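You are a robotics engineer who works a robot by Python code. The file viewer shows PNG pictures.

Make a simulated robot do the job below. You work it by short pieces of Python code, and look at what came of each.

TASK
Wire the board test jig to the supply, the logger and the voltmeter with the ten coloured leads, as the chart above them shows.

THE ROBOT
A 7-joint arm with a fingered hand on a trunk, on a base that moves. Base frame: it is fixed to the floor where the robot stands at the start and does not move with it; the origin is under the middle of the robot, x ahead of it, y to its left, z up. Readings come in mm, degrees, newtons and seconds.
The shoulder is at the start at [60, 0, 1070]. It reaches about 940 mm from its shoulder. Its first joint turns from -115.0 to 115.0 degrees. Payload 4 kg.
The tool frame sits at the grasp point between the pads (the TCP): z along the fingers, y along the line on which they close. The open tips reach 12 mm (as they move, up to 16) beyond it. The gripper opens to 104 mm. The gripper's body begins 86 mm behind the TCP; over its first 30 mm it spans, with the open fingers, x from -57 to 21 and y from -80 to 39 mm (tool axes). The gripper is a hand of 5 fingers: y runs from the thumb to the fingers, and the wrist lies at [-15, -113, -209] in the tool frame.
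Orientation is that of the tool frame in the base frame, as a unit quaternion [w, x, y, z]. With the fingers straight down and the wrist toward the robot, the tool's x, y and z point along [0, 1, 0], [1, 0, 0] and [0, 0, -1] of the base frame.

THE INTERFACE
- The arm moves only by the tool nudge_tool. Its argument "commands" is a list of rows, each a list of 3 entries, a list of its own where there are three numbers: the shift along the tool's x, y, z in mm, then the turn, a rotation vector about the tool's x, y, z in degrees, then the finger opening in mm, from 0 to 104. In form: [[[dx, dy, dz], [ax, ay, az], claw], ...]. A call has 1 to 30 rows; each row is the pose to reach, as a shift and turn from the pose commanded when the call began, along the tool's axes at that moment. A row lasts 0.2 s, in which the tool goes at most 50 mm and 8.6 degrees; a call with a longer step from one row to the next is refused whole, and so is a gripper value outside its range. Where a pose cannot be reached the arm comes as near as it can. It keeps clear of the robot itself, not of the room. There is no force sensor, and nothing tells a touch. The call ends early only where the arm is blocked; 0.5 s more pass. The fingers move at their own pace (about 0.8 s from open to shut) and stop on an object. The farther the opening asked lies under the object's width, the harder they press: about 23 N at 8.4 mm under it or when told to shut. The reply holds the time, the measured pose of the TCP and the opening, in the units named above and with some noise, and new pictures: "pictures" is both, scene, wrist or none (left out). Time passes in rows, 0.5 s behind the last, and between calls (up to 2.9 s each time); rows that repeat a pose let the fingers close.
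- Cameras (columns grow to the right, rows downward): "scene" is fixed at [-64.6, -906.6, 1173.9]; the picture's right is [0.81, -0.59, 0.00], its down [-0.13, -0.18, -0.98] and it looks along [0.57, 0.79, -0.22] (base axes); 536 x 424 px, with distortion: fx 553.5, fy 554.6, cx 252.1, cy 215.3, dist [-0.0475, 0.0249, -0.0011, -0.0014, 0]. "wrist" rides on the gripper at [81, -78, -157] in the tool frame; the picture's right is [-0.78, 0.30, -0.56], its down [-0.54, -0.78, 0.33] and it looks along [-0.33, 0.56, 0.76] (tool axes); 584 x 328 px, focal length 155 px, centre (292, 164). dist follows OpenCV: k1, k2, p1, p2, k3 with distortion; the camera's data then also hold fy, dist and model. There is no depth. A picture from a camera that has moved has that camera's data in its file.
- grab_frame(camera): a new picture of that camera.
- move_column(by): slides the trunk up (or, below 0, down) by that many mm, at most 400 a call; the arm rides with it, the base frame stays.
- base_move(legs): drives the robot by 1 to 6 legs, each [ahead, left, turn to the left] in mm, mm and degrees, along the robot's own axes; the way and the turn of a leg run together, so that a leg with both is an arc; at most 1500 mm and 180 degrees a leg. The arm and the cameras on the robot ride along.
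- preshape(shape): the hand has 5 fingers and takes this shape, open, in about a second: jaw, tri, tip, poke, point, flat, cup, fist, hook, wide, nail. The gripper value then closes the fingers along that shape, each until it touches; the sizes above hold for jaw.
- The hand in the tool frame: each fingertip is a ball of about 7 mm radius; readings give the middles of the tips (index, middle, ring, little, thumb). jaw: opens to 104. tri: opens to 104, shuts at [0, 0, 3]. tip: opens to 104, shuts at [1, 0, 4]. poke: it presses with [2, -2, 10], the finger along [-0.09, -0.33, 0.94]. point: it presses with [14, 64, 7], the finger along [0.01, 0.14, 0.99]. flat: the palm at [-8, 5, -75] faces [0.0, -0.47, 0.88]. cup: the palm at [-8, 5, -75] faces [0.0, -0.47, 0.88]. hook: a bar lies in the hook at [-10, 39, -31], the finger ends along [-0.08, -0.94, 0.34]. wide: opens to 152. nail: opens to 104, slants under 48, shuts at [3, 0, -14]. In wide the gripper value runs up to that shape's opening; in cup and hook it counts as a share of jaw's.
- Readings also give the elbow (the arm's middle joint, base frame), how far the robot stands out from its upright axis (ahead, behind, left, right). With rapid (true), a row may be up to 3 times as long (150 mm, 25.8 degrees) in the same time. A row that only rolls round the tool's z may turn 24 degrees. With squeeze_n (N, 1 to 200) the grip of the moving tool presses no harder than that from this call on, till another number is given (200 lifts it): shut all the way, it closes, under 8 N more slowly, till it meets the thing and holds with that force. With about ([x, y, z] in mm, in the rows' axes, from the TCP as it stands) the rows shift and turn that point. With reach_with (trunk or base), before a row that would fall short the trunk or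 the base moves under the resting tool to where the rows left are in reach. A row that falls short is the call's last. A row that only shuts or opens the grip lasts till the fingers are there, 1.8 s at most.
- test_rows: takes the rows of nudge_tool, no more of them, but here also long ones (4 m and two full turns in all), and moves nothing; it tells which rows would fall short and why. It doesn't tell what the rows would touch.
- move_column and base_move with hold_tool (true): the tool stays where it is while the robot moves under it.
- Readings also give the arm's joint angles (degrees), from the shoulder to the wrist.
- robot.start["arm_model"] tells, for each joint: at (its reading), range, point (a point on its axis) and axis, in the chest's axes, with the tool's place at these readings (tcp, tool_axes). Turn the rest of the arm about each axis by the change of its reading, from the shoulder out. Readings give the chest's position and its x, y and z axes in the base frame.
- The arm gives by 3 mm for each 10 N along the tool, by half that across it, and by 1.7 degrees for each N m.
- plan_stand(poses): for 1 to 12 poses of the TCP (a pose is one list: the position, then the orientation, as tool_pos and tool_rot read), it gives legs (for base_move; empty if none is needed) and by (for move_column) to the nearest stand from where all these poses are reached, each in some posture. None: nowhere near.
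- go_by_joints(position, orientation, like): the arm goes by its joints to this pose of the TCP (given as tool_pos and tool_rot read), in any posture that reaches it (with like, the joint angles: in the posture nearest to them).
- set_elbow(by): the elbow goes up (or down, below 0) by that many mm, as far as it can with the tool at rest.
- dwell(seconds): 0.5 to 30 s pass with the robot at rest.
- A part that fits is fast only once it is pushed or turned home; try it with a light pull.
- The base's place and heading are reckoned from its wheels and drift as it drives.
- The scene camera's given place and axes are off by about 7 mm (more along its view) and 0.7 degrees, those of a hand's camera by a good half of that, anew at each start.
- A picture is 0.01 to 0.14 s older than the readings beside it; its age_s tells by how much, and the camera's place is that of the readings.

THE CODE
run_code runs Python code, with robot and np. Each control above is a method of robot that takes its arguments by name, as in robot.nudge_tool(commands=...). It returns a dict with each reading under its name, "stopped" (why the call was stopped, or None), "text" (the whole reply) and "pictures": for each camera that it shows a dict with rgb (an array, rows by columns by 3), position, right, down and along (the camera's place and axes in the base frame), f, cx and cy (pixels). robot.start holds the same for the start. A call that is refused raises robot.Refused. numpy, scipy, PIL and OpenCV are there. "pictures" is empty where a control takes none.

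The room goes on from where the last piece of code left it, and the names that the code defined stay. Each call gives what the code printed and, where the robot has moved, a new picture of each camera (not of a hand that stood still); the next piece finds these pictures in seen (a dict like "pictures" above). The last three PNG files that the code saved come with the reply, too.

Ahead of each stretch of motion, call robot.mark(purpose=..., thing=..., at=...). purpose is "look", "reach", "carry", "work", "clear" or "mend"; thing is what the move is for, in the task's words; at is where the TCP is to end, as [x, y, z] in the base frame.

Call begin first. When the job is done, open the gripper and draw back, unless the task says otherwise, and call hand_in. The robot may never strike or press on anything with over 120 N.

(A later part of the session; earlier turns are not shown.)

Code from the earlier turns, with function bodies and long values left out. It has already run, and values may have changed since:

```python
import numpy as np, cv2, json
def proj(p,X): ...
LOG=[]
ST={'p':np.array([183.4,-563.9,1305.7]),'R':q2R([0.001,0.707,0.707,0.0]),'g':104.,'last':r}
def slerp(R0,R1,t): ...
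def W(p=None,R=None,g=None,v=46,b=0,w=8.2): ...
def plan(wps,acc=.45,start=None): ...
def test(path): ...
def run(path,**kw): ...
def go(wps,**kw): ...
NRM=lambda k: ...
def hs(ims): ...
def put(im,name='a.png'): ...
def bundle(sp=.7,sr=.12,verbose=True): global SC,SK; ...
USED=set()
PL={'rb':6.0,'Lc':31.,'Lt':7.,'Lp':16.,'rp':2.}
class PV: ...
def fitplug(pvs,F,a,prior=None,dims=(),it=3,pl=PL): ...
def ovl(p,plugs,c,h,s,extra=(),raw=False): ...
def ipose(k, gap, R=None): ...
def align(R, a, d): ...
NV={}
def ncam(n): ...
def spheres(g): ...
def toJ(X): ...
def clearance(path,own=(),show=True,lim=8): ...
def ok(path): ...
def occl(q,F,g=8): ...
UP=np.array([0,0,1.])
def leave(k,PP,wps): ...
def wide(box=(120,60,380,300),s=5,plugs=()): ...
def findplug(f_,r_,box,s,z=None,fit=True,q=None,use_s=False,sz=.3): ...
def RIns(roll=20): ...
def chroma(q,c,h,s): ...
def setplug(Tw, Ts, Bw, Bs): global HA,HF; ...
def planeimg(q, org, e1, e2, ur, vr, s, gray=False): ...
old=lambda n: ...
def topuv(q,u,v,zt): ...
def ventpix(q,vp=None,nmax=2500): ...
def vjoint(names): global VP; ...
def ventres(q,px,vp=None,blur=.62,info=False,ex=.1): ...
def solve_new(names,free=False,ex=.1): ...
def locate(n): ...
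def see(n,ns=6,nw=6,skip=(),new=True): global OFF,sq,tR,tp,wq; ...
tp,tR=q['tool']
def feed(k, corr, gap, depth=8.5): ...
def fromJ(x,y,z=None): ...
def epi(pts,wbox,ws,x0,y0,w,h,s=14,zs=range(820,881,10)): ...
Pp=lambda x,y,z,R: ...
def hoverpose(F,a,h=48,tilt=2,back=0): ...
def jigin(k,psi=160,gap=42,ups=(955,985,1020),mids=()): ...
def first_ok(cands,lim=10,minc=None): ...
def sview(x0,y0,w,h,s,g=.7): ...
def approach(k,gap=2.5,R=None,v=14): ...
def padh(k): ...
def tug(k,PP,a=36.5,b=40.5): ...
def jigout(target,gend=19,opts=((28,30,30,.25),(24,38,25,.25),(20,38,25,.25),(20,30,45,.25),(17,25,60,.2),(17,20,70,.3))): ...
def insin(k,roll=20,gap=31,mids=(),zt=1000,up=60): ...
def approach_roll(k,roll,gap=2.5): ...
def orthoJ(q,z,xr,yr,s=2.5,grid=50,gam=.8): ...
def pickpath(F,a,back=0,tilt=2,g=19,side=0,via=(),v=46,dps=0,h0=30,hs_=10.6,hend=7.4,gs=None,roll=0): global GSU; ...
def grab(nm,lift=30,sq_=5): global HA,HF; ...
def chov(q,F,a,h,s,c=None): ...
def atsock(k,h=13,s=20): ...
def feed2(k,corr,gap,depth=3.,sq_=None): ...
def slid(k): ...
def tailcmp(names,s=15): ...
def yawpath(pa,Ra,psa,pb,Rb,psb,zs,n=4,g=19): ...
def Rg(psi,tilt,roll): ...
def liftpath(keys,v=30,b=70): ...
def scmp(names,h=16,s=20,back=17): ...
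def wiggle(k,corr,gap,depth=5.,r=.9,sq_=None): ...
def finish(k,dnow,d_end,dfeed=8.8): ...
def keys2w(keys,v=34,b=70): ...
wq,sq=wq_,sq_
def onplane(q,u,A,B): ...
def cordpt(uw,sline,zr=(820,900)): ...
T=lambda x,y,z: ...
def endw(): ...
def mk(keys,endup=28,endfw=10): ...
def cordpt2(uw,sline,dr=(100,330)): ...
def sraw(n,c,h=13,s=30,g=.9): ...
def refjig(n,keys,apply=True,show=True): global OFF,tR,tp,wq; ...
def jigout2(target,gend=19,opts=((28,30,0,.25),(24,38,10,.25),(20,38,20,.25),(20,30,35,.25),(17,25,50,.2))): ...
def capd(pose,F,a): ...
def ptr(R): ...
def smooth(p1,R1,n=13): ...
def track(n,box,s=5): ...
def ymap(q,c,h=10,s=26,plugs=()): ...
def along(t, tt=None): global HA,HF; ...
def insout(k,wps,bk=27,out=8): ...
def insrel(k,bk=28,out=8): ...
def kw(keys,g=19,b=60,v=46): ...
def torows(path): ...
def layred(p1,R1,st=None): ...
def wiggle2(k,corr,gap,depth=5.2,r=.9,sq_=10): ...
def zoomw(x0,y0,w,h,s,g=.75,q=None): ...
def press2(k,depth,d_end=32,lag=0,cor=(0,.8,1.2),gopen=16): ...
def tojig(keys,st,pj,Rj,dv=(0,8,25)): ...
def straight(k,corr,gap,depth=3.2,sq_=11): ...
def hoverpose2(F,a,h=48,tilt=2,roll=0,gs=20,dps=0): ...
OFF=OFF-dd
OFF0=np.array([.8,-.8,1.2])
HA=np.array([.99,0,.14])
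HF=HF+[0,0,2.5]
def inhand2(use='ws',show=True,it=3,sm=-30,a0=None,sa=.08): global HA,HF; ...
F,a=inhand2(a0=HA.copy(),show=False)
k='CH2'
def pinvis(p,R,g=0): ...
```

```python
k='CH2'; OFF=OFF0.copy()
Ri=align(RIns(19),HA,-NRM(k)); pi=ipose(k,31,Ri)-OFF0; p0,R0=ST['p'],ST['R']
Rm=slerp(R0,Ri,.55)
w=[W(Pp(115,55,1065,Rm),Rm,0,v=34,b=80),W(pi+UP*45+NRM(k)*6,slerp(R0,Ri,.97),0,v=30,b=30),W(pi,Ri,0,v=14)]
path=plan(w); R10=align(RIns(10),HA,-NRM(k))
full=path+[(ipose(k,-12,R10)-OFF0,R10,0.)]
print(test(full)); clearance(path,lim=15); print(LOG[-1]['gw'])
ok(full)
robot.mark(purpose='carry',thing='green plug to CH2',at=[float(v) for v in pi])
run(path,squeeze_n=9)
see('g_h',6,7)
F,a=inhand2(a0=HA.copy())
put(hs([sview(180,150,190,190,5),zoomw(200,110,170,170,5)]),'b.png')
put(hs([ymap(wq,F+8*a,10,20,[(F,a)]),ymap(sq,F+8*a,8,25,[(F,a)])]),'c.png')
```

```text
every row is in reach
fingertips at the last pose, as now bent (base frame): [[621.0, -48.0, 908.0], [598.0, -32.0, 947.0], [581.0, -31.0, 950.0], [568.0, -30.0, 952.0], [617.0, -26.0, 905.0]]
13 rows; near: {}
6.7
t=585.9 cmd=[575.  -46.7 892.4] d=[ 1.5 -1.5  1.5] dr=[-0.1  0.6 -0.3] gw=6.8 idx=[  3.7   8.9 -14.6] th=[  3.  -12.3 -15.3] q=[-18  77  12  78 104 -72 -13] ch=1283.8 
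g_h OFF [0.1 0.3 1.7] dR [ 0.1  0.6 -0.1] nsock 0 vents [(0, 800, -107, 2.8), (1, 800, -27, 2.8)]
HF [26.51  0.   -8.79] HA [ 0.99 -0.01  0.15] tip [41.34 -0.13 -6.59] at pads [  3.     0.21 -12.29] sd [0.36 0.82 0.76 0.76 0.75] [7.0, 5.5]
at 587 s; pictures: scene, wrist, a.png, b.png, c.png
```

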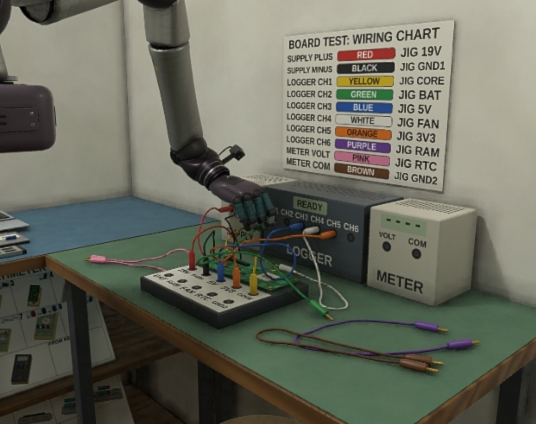

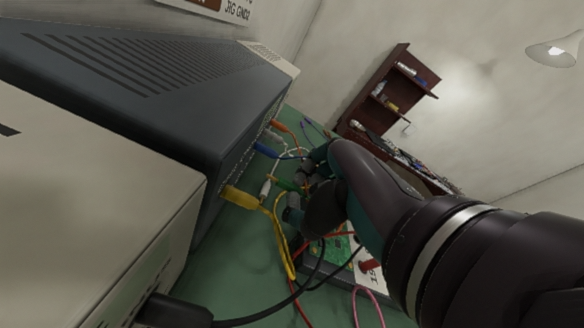

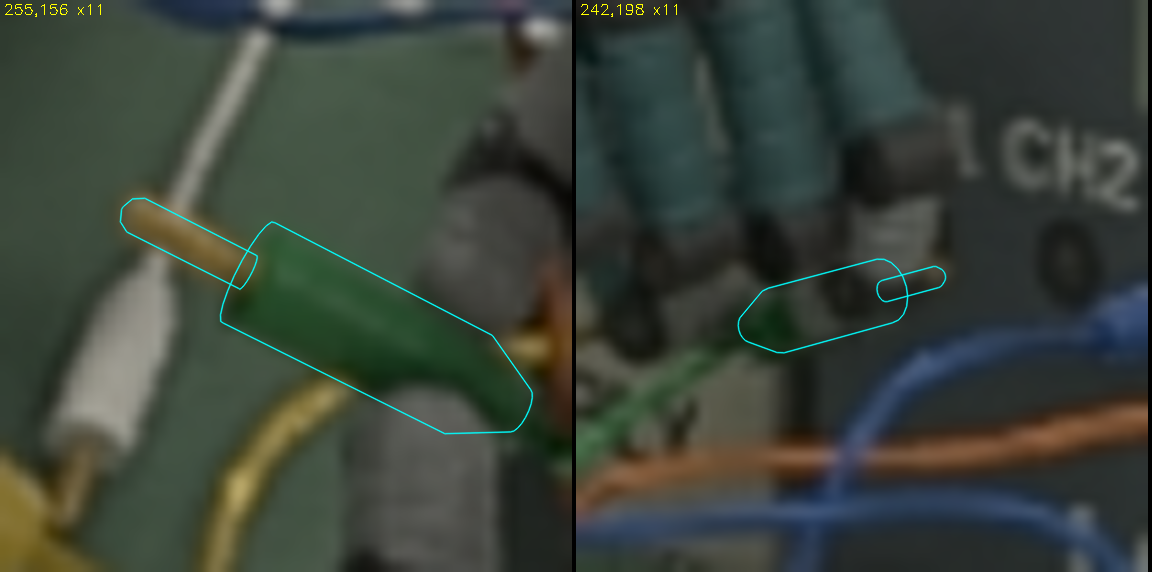

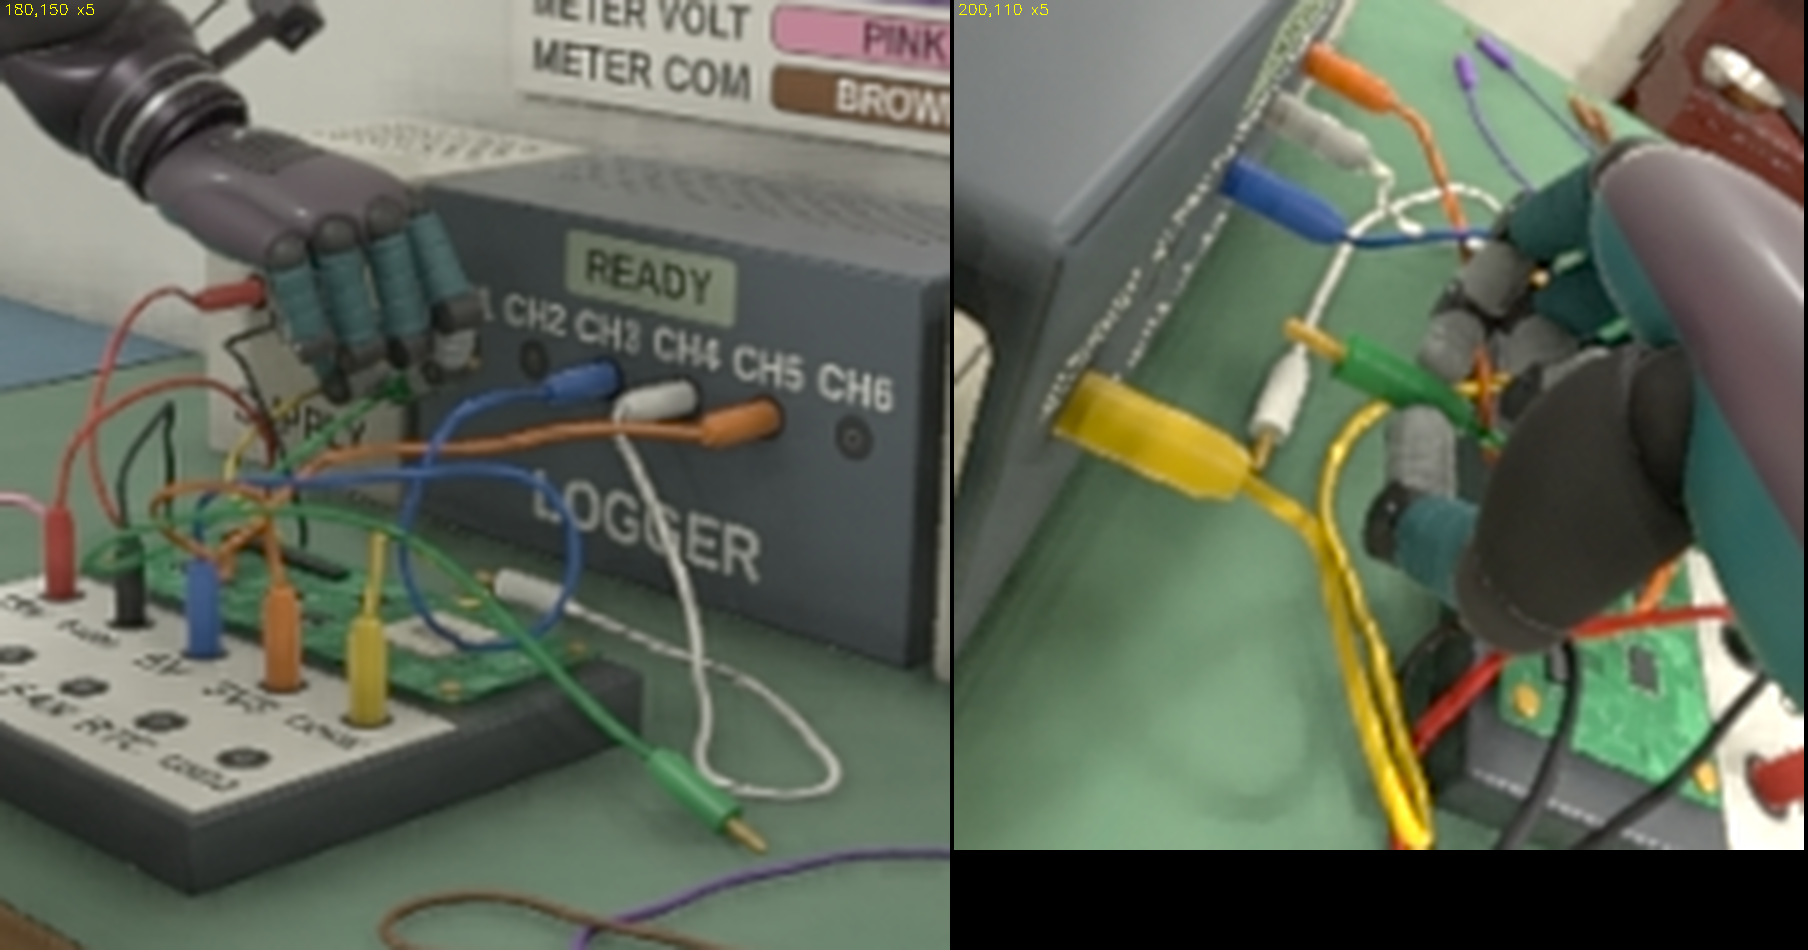

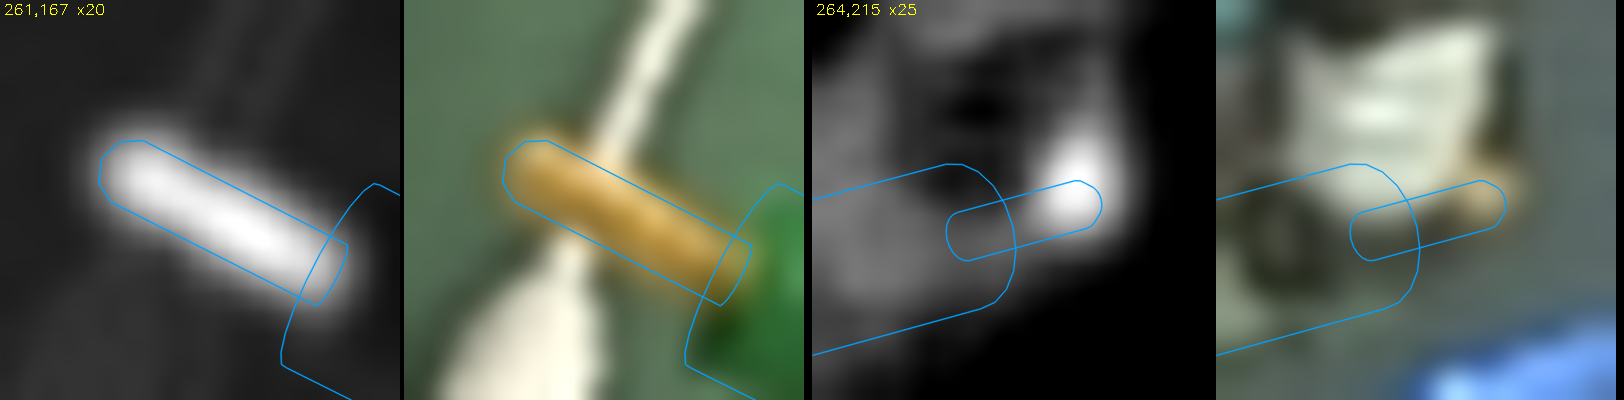

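```python
def seatv(q,keys,h=24,s=11): return hs([ovl(q,[(SK[kk]+.5*NRM(kk),-NRM(kk))],SK[kk]+16*NRM(kk),h,s) for kk in keys])
put(seatv(wq,['CH1','CH3','CH5']),'a.png')
put(hs([seatv(sq,['CH3','CH5'],14,18),ovl(sq,[],SK['CH2'],10,25,[('pt',[SK['CH2']+.7*NRM('CH2')],(255,0,0))])]),'b.png')
for n in list(NV)[-60:]:
    v=NV[n]; t=ncam(n)['tool'][0]; j=toJ(t)
    if j[0]>120 and abs(j[2]-50)<30: print(n,(t-v['read']).round(1),j.round(0), (v['read']-v['w']['log']['cp']).round(1))
```

```text
k6 [-0.4  0.6  1.3] [155. 180.  47.] [ 1.3 -1.9  0.6]
k7 [ 0.2  0.8 -0.7] [183. 181.  47.] [ 0.7 -1.1  2.4]
k8 [-1.   0.8  0.6] [190. 181.  47.] [ 1.1 -0.8  0.5]
k9 [-0.6  0.8  0.4] [181. 177.  44.] [-5.1 -2.6 -0.7]
k10 [-0.1  1.  -0.5] [184. 178.  46.] [-3.9 -3.   0.1]
k11 [-0.5  0.6 -0. ] [181. 178.  47.] [ 3.5 -1.9  1.4]
r6 [-0.6  0.2  0.5] [153. 239.  47.] [ 0.9 -2.2  0.9]
r7 [-1.5  0.4  0.4] [183. 241.  47.] [ 1.7 -0.6  0.5]
r8 [-1.9 -0.2 -0.6] [178. 239.  49.] [ 1.8 -0.6  1.9]
r9 [-0.2  0.7 -1. ] [190. 239.  48.] [-0.6 -1.7  1.4]
r10 [ 0.   0.8 -0.5] [167. 240.  48.] [-0.  -1.5  1.2]
r11 [-1.1  0.   0.6] [188. 241.  46.] [ 1.9 -1.2 -0.2]
r12 [-0.6  1.1  0.4] [193. 241.  46.] [-0.5 -3.1 -0.2]
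r13 [-0.5 -0.1 -0.6] [197. 241.  47.] [-0.5 -1.2  1.3]
r14 [-0.6  0.7  0.5] [184. 238.  47.] [-3.  -2.5 -0.6]
r15 [-0.3  1.1 -0.5] [180. 237.  47.] [ 2.7 -2.5  1.4]
r16 [-0.6 -0.   1. ] [171. 252.  77.] [ 0.7 -0.8 -0.4]
g_h [-1.7  1.6 -0.1] [154.  60.  48.] [ 1.8 -1.4  1.9]
at 587 s; pictures: a.png, b.png
```

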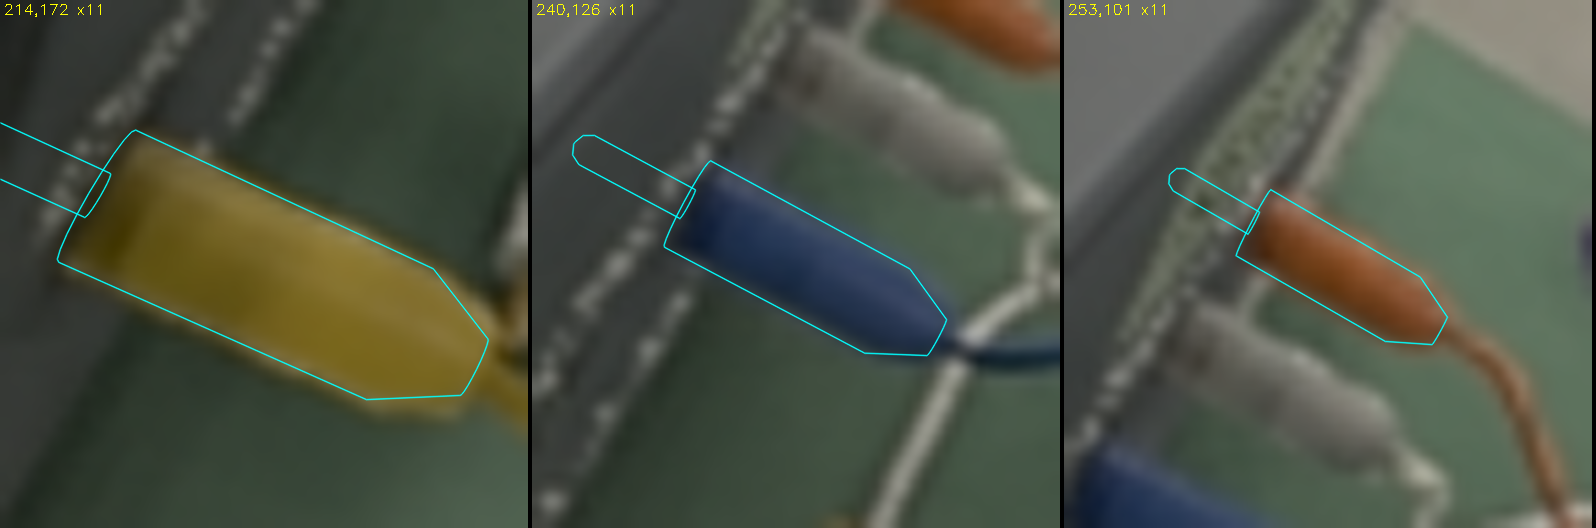

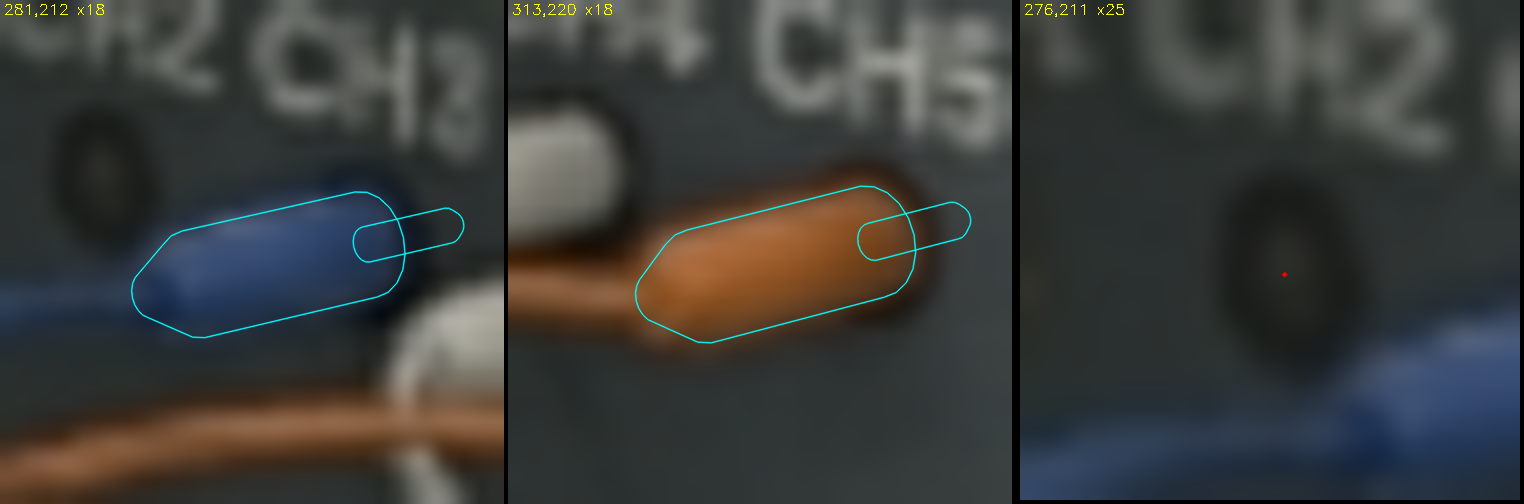

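```python
along(-.6,-1.0)
R=align(RIns(19),HA,-NRM(k))
robot.mark(purpose='carry',thing='green plug to CH2',at=[float(v) for v in ipose(k,3,R)-OFF])
approach(k,3,R)
see('g_a',8,7); atsock(k)
F=tp+tR@HF; a=tR@HA
put(seatv(wq,['CH1','CH3']),'b.png')
put(hs([ymap(wq,F+8*a,10,20,[(F,a)]),ymap(sq,F+12*a,8,25,[(F,a)])]),'c.png')
```

```text
HF [26.7  -0.27 -9.3 ] HA [ 0.99 -0.02  0.12] tip [41.58 -0.58 -7.45]
4 rows; near: {'CH1': (2.6, 3, (1, -34, -31))}
t=588.1 cmd=[601.5 -44.8 891.4] d=[ 0.9 -1.6  1.1] dr=[0.  0.3 0.1] gw=6.6 idx=[  3.7   8.9 -14.6] th=[  1.2 -12.3 -15.4] q=[-17  81  13  68 107 -76 -23] ch=1283.8 
g_a OFF [ 1.2 -0.   1.6] dR [-0.1  0.3  0.2] nsock 0 vents [(0, 800, -91, 9.8), (1, 800, -28, 3.2)]
tip-mouth [-1.9  -0.24 -0.36]
mouth px [332. 260.] tip px [320. 266.]
at 588 s; pictures: scene, wrist, a.png, b.png, c.png
```

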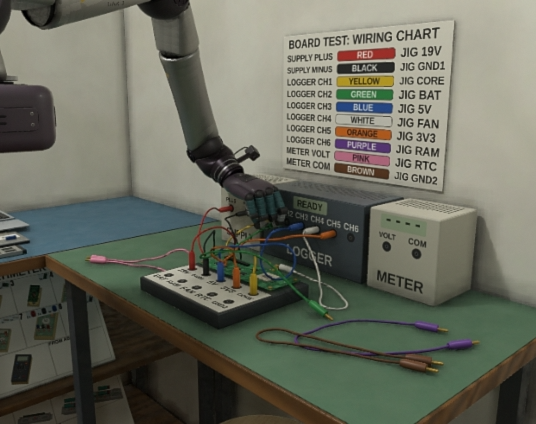

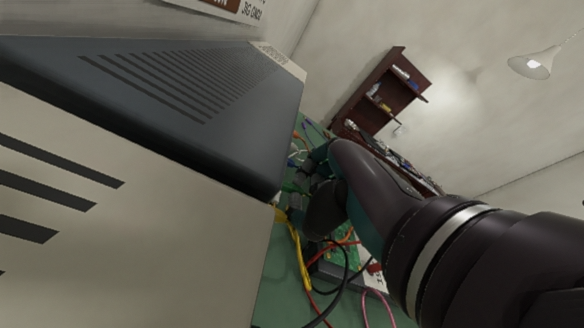

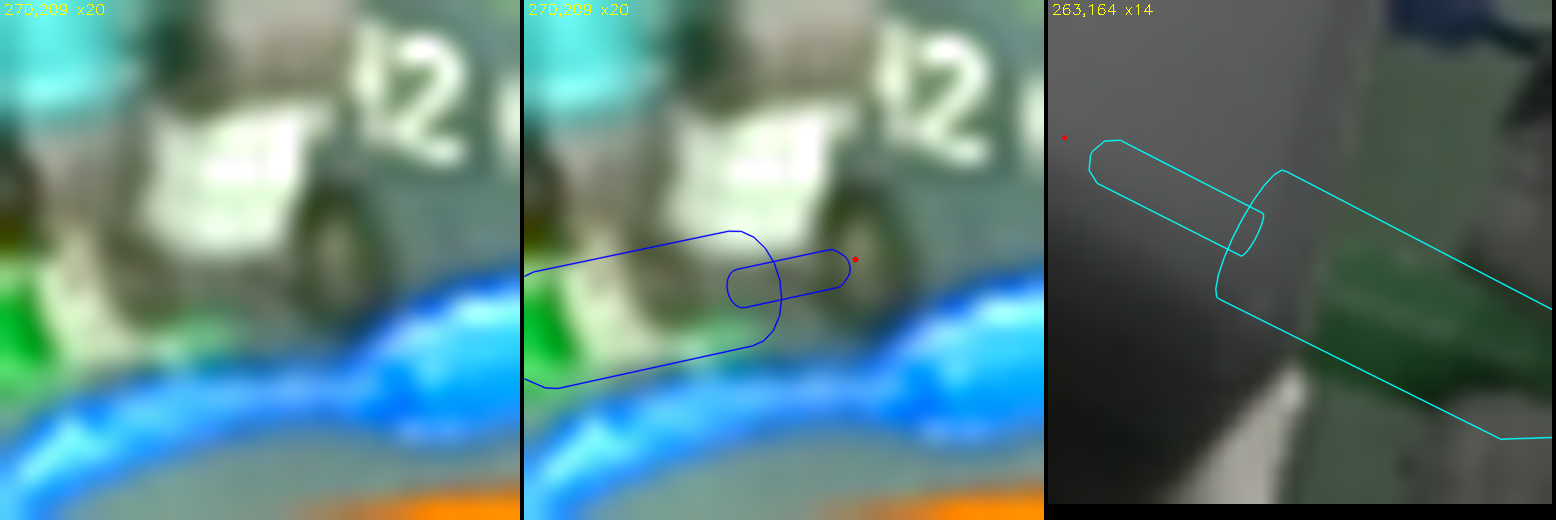

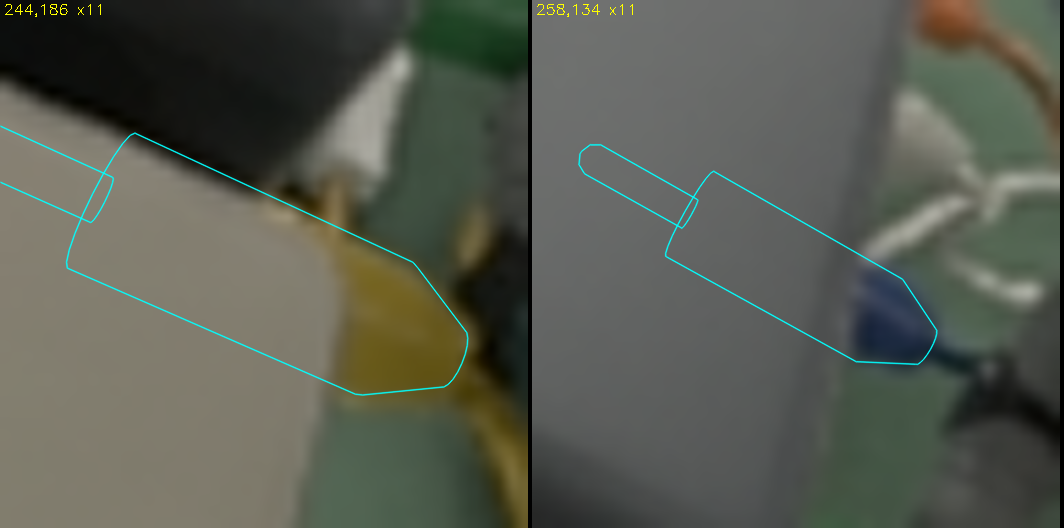

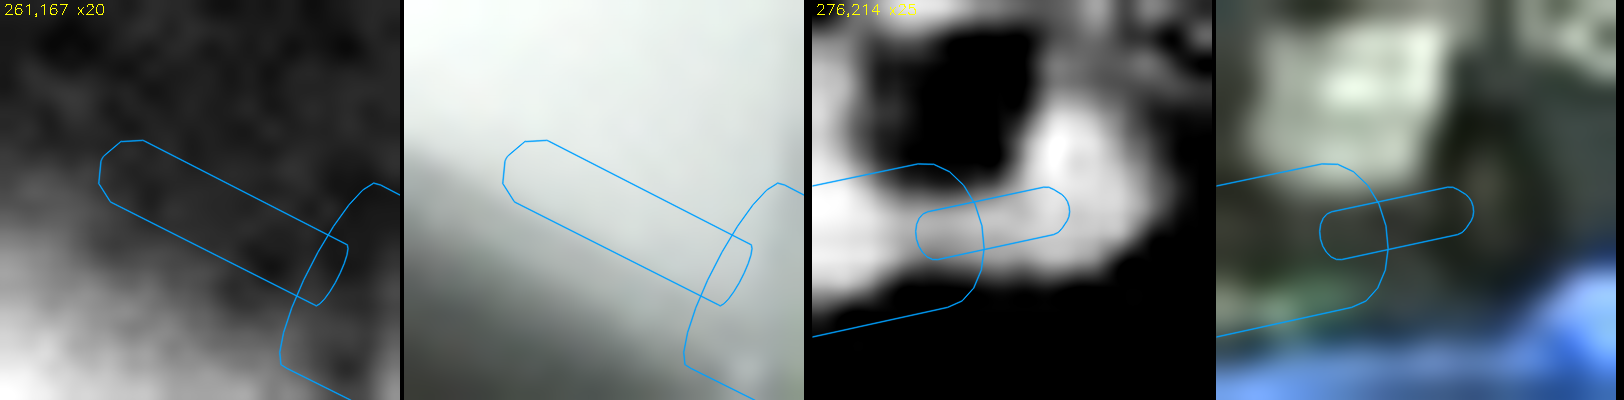

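```python
R=align(RIns(22),np.array([.985,-.01,.17]),-NRM(k)); p=ipose(k,30,R)-OFF
robot.mark(purpose='mend',thing='green plug, measure again before CH2',at=[float(v) for v in p])
go([W(ST['p']+NRM(k)*12,None,0,v=10,b=5),W(p,R,0,v=14)])
see('g_h2',10,7)
F=tp+tR@HF; a=tR@HA
put(hs([ovl(wq,[(F,a)],F-5*a,26,11),ovl(sq,[(F,a)],F-5*a,20,14)]),'a.png')
put(hs([ymap(wq,F+8*a,10,20,[(F,a)]),ymap(sq,F+12*a,8,25,[(F,a)])]),'c.png')
put(zoomw(220,130,120,120,8),'b.png')
```

```text
t=589.4 cmd=[574.4 -49.  890.2] d=[ 1.2 -1.5  0.8] dr=[-0.   0.4 -0.4] gw=6.6 idx=[  3.7   8.9 -14.6] th=[  1.2 -12.3 -15.4] q=[-19  80  11  75 105 -76 -15] ch=1283.8 
g_h2 OFF [ 1.3 -0.2  1.4] dR [-0.1  0.3 -0.3] nsock 0 vents [(0, 800, -124, 2.3), (1, 800, -26, 2.6)]
at 589 s; pictures: scene, wrist, a.png, c.png, b.png
```

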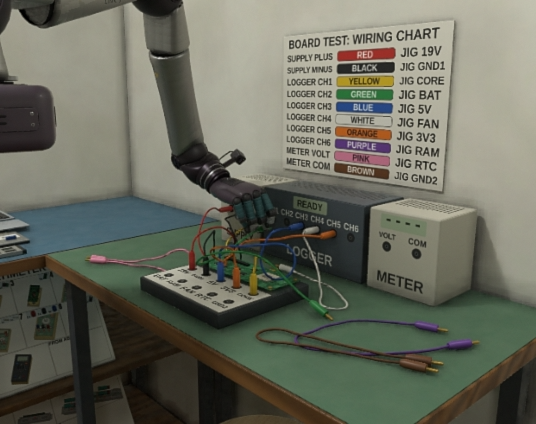

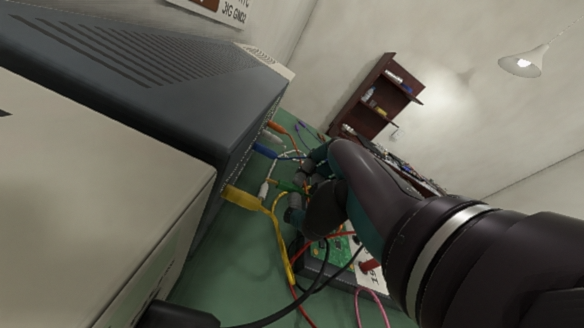

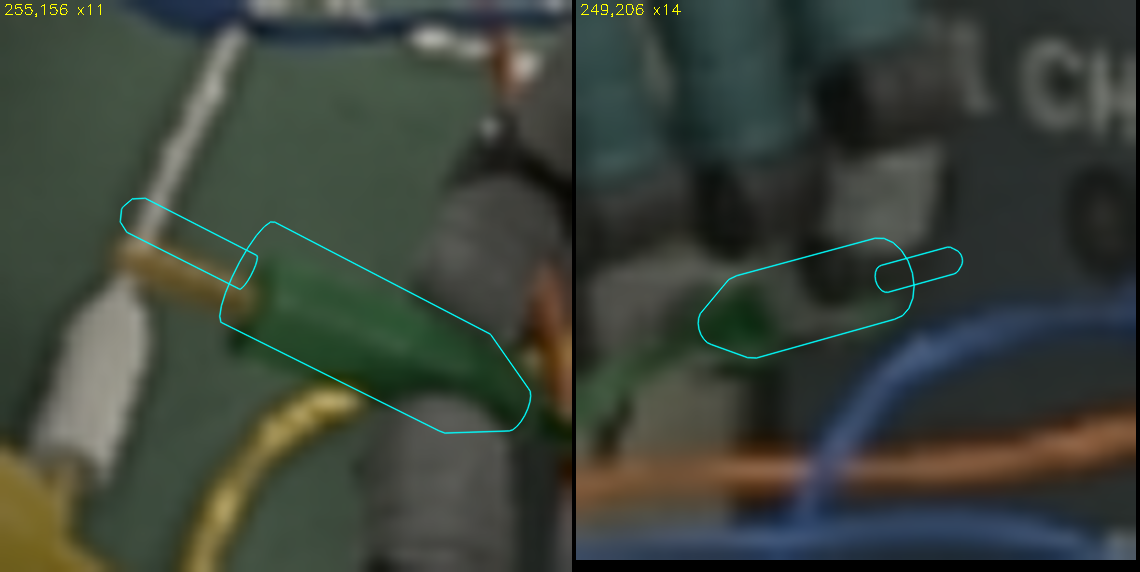

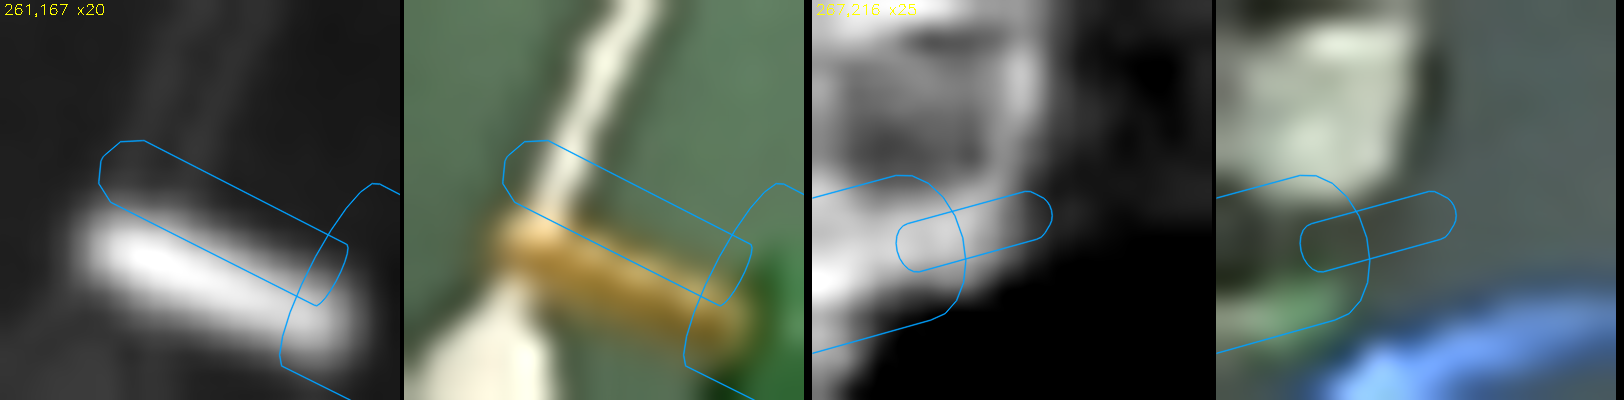

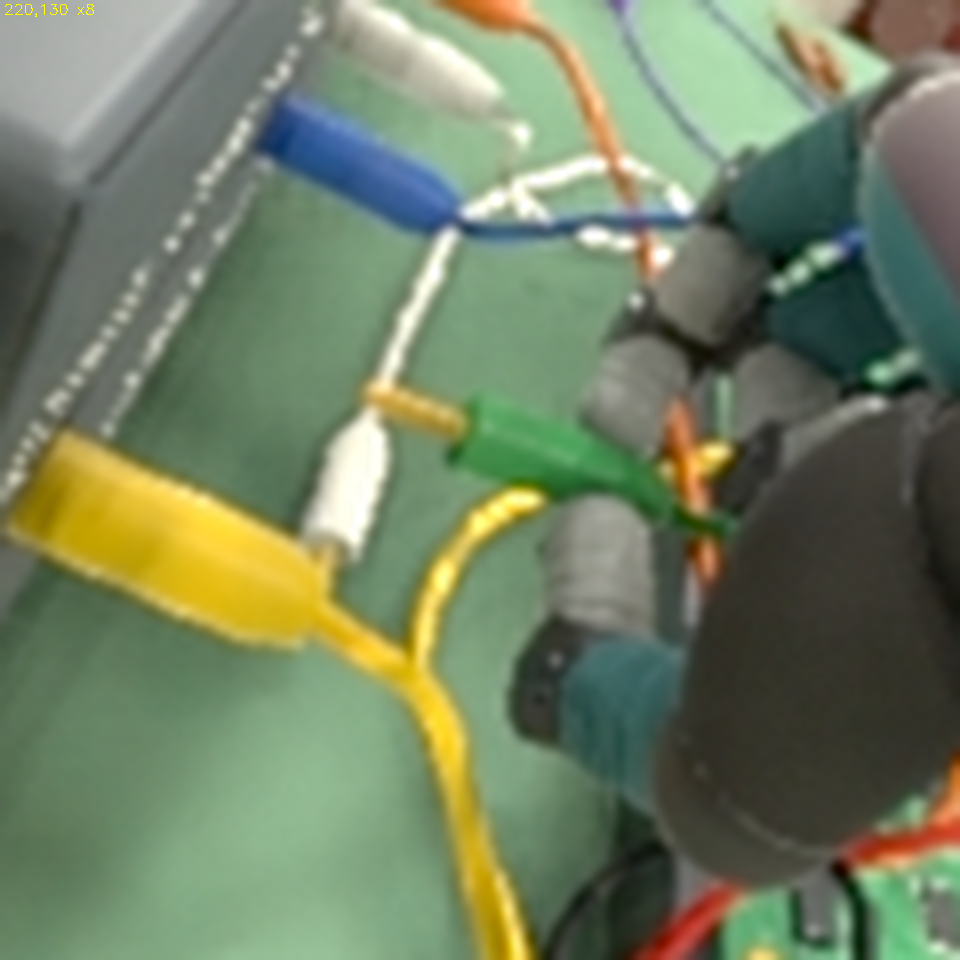

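```python
def inhand3(tipz=None,st=1.,pad=(0,-12.3),use='w',it=3,show=True):
    global HF,HA
    F=tp+tR@HF; a=tR@HA; tipz=(HF+15*HA)[2] if tipz is None else tipz
    def prior(F_,a_):
        f=tR.T@(F_-tp); b=tR.T@a_; c=f-b*(f[0]-3)/b[0]
        return np.array([(c[1]-pad[0])/1.,(c[2]-pad[1])/1.,((f+15*b)[2]-tipz)/st])
    pv=[PV(wq,F,a,occl(wq,F),smin=-30)]+([PV(sq,F,a,occl(sq,F),smin=-33)] if 's' in use else [])
    o=fitplug(pv,F,a,prior,it=it); HF=tR.T@(o[0]-tp); HA=tR.T@o[1]
    print('HF',HF,'HA',HA.round(3),'tip',HF+15*HA,'at pads',HF+HA*(3-HF[0])/HA[0],'sd',o[3],o[4])
    if show: put(hs([ovl(wq,[o[:2]],o[0]-5*o[1],26,11),ovl(sq,[o[:2]],o[0]-5*o[1],20,14)]))
    return o[:2]
HF=np.array([26.,-3.3,-9.3]); HA=np.array([.985,-.13,.12]); HA/=np.linalg.norm(HA)
F,a=inhand3(-7.4,.5)
put(hs([ymap(wq,F+8*a,10,20,[(F,a)])]),'c.png')
for roll in (-14,-10,-6,-2,2):
    R=align(RIns(roll),HA,-NRM(k)); res=[]
    for gap,g in ((2.5,0),(-4,0),(-7,0),(-7,15)):
        w=clearance([(ipose(k,gap,R)-OFF,R,g)],show=False); res.append({n:(v[0],v[2]) for n,v in w.items() if v[0]<6})
    print(roll,res)
```

```text
HF [25.65 -3.15 -9.44] HA [ 0.98 -0.16  0.14] tip [40.32 -5.52 -7.42] at pads [  3.     0.51 -12.57] sd [0.4  0.44 0.38 0.52 0.47] [8.3]
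-14 [{'CH3': (3.6, (7, 37, -28)), 'CH1': (2.0, (1, -30, -13))}, {'CH3': (-2.1, (7, 37, -28)), 'CH1': (-0.5, (1, -30, -13))}, {'CH3': (-4.4, (7, 37, -28)), 'CH1': (-0.8, (1, -30, -13))}, {'CH3': (-4.9, (7, 40, -28)), 'CH1': (-2.9, (1, -33, -13))}]
-10 [{'CH3': (4.9, (7, 37, -28)), 'CH1': (0.7, (1, -30, -13))}, {'CH3': (-0.4, (7, 37, -28)), 'CH1': (-2.0, (1, -30, -13))}, {'CH3': (-2.3, (7, 37, -28)), 'CH1': (-2.3, (1, -30, -13))}, {'CH3': (-3.0, (7, 40, -28)), 'CH1': (-4.8, (1, -33, -13))}]
-6 [{'CH1': (-0.2, (1, -30, -13))}, {'CH3': (1.7, (7, 37, -28)), 'CH1': (-3.1, (1, -30, -13))}, {'CH3': (-0.0, (7, 37, -28)), 'CH1': (-3.5, (1, -30, -13))}, {'CH3': (-0.6, (7, 40, -28)), 'CH1': (-6.5, (1, -33, -13))}]
-2 [{'CH1': (-0.8, (1, -30, -13))}, {'CH3': (3.9, (7, 37, -28)), 'CH1': (-3.8, (1, -30, -13))}, {'CH3': (2.5, (7, 37, -28)), 'CH1': (-4.2, (1, -30, -13))}, {'CH3': (1.5, (5, 30, -21)), 'CH1': (-7.6, (1, -33, -13))}]
2 [{'CH1': (-1.0, (1, -30, -13))}, {'CH1': (-4.1, (1, -30, -13))}, {'CH3': (5.0, (7, 37, -28)), 'CH1': (-4.5, (1, -30, -13))}, {'CH3': (3.0, (5, 30, -21)), 'CH1': (-7.9, (1, -33, -13))}]
at 589 s; pictures: a.png, c.png
```

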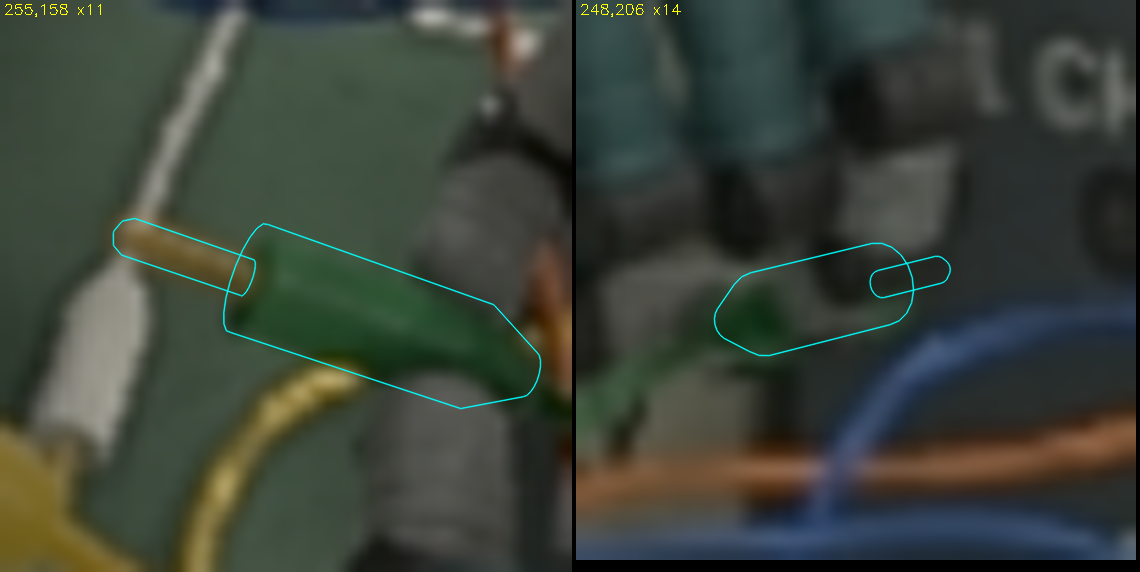

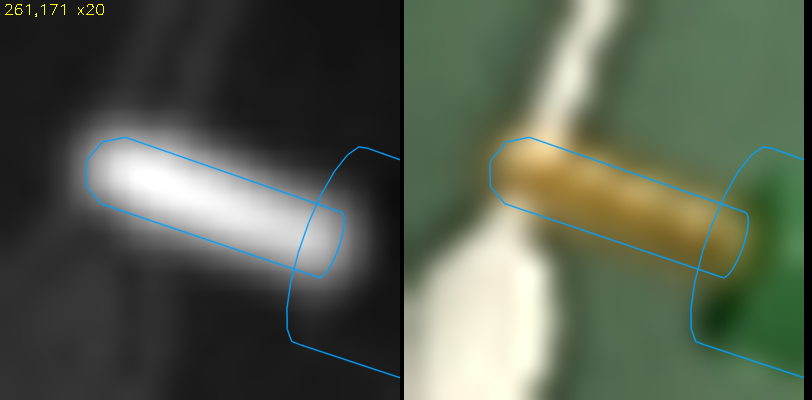

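```python
def sphov(q,box,s,g=0,idx=range(14)):
    t,R=q['tool']; im=zoomw(*box,s,q=q); S_=spheres(g)
    for i in idx:
        c=t+R@S_[i,:3]; d=c-q['position']; d/=np.linalg.norm(d); u=np.cross(d,[0,0,1]); u/=np.linalg.norm(u); v=np.cross(d,u)
        P=np.array([c+S_[i,3]*(np.cos(x)*u+np.sin(x)*v) for x in np.linspace(0,2*np.pi,30)])
        cv2.polylines(im,[((proj(q,P)-box[:2])*s).astype(np.int32)],True,(255,0,255),1,cv2.LINE_AA)
    return im
put(hs([sphov(ncam('g_h'),(255,140,90,100),8,idx=range(12)),sphov(ncam('g_a'),(255,140,90,100),8,idx=range(12))]),'a.png')
print(PL)
t,R=ncam('g_a')['tool']; print(R.T@(SK['CH1']+33.5*NRM('CH1')-t), R.T@(SK['CH1']+45*NRM('CH1')-t))
```

```text
{'rb': 6.0, 'Lc': 27.5, 'Lt': 7.0, 'Lp': 15.0, 'rp': 2.0}
[ 11.97 -39.91 -25.21] [  0.55 -39.72 -26.6 ]
at 589 s; pictures: a.png
```

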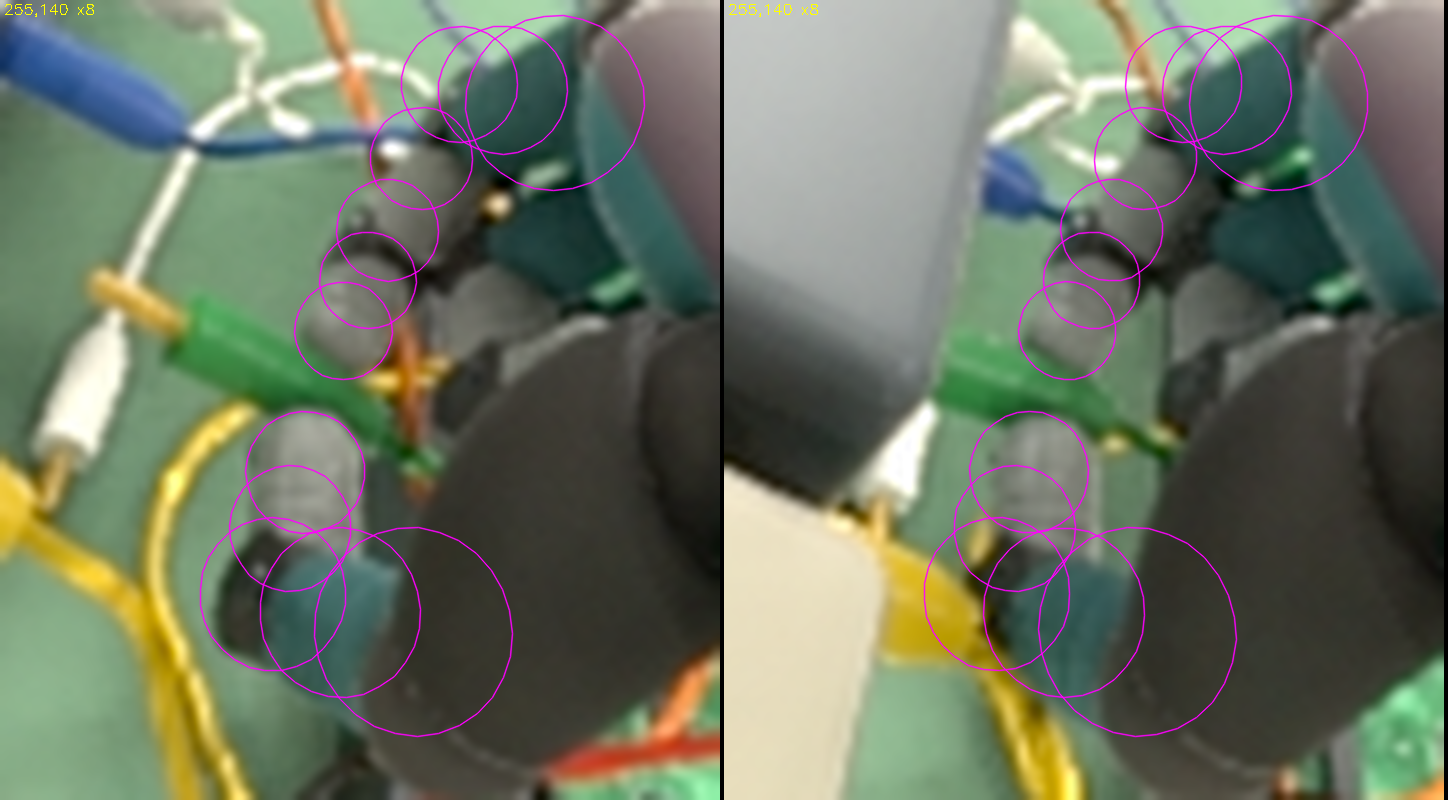

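```python
R=align(RIns(23),HA,-NRM(k)); p=ipose(k,27,R)-OFF
robot.mark(purpose='carry',thing='green plug to CH2',at=[float(v) for v in p])
go([W(p,R,0,v=12)])
see('g_h3',10,7)
F,a=inhand3(-7.4,.5)
put(hs([ymap(wq,F+8*a,10,20,[(F,a)]),ymap(sq,F+12*a,8,25,[(F,a)])]),'c.png')
put(seatv(wq,['CH1','CH3']),'b.png')
```

```text
t=590.6 cmd=[577.5 -47.2 891.4] d=[ 1.5 -1.2  1.9] dr=[ 0.2  0.3 -0. ] gw=6.6 idx=[  3.7   8.9 -14.6] th=[  1.2 -12.3 -15.4] q=[-19  82  13  68 110 -81 -15] ch=1283.8 
g_h3 OFF [1.1 0.4 1.8] dR [0.2 0.3 0.1] nsock 0 vents [(0, 800, -106, 2.8), (1, 800, -26, 2.7)]
HF [25.92 -3.26 -9.41] HA [ 0.98 -0.15  0.14] tip [40.6  -5.58 -7.38] at pads [  3.     0.37 -12.58] sd [0.42 0.45 0.38 0.58 0.49] [7.9]
at 591 s; pictures: scene, wrist, a.png, c.png, b.png
```

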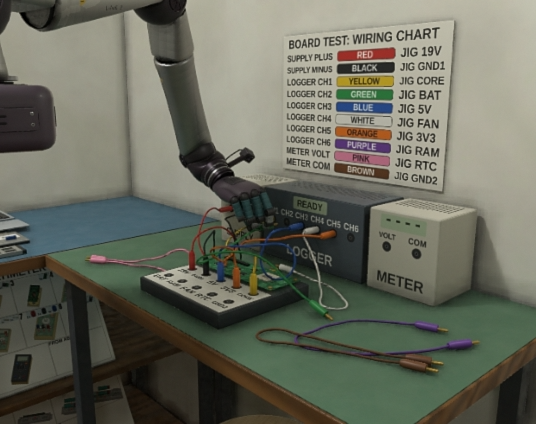

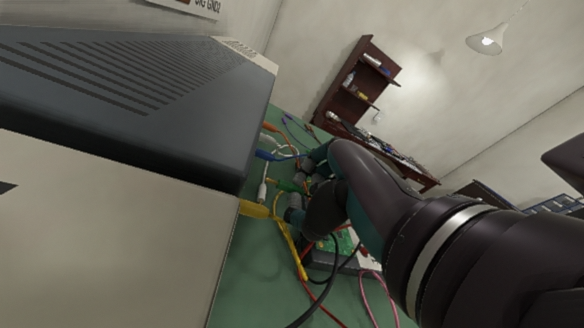

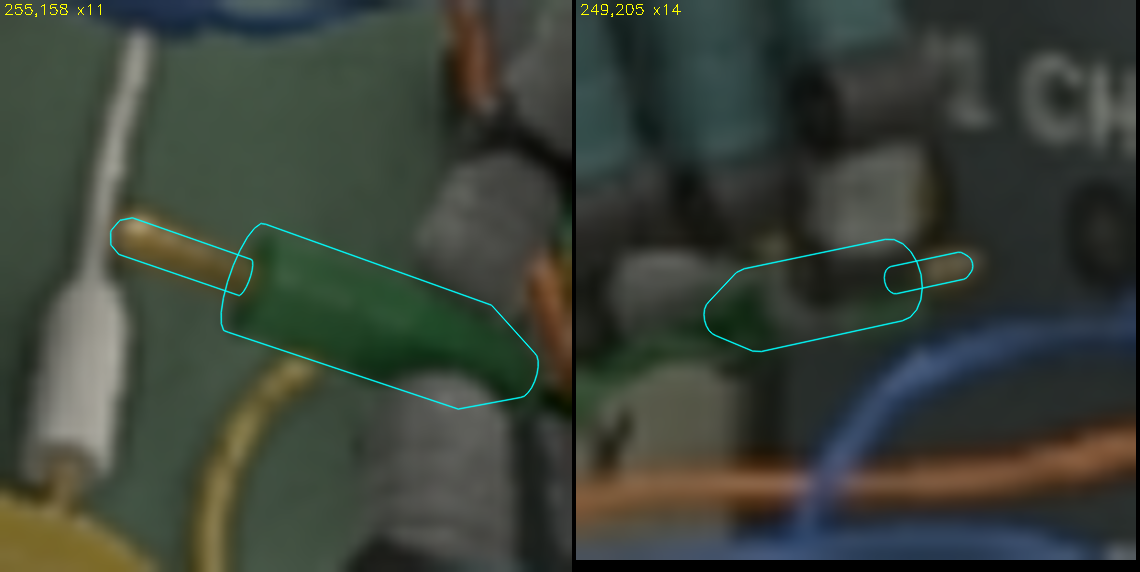

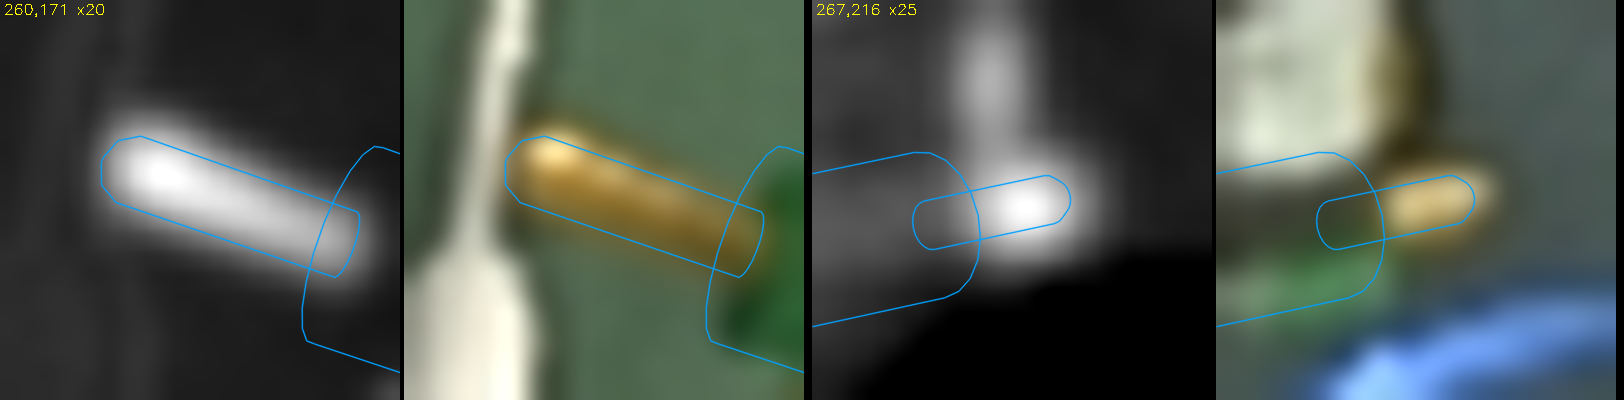

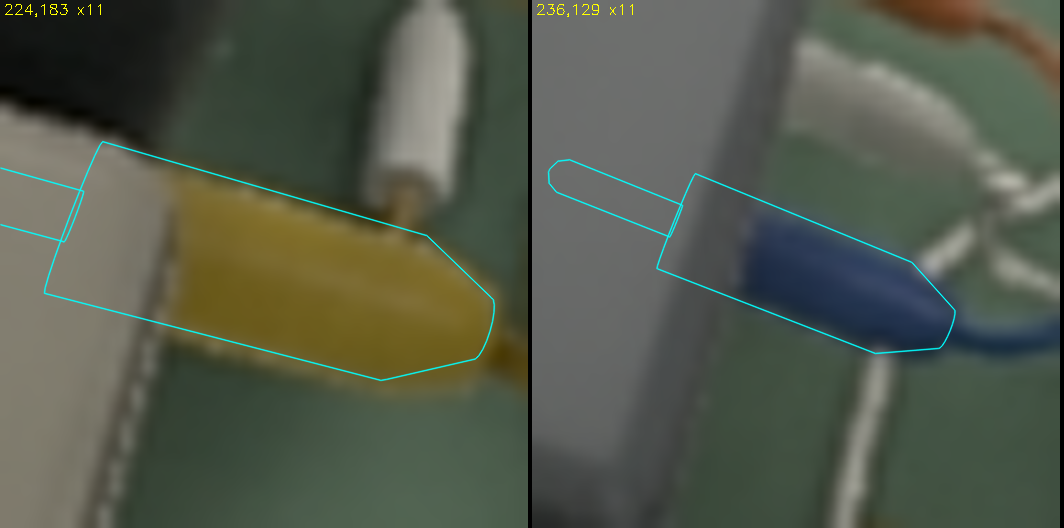

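```python
OFF=np.array([1.2,-.3,1.7])
path=approach_roll(k,-9,2.5); ok(path+[(path[-1][0]-NRM(k)*12,path[-1][1],0.)])
robot.mark(purpose='carry',thing='green plug to CH2',at=[float(v) for v in path[-1][0]])
run(path)
see('g_a2',8,7); atsock(k)
put(hs([seatv(wq,['CH1','CH3'],22,10),zoomw(250,130,90,100,5)]),'b.png')
```

```text
8 rows; near: {'CH3': (5.3, 7, (7, 37, -28)), 'CH1': (0.8, 7, (1, -30, -13))}
t=592.6 cmd=[601.  -37.7 890.7] d=[ 1.2 -1.1  1.3] dr=[ 0.1  0.3 -0.3] gw=6.6 idx=[  3.7   8.9 -14.6] th=[  1.2 -12.3 -15.4] q=[ -1  73  23  76 115 -58 -26] ch=1283.7 
g_a2 OFF [ 1.8 -1.1  1.4] dR [ 0.   0.4 -0.2] nsock 0 vents [(0, 800, -40, 1.1), (1, 800, -26, 4.6)]
tip-mouth [-1.93 -0.94 -0.6 ]
mouth px [332. 260.] tip px [325. 270.]
at 593 s; pictures: scene, wrist, a.png, b.png
```

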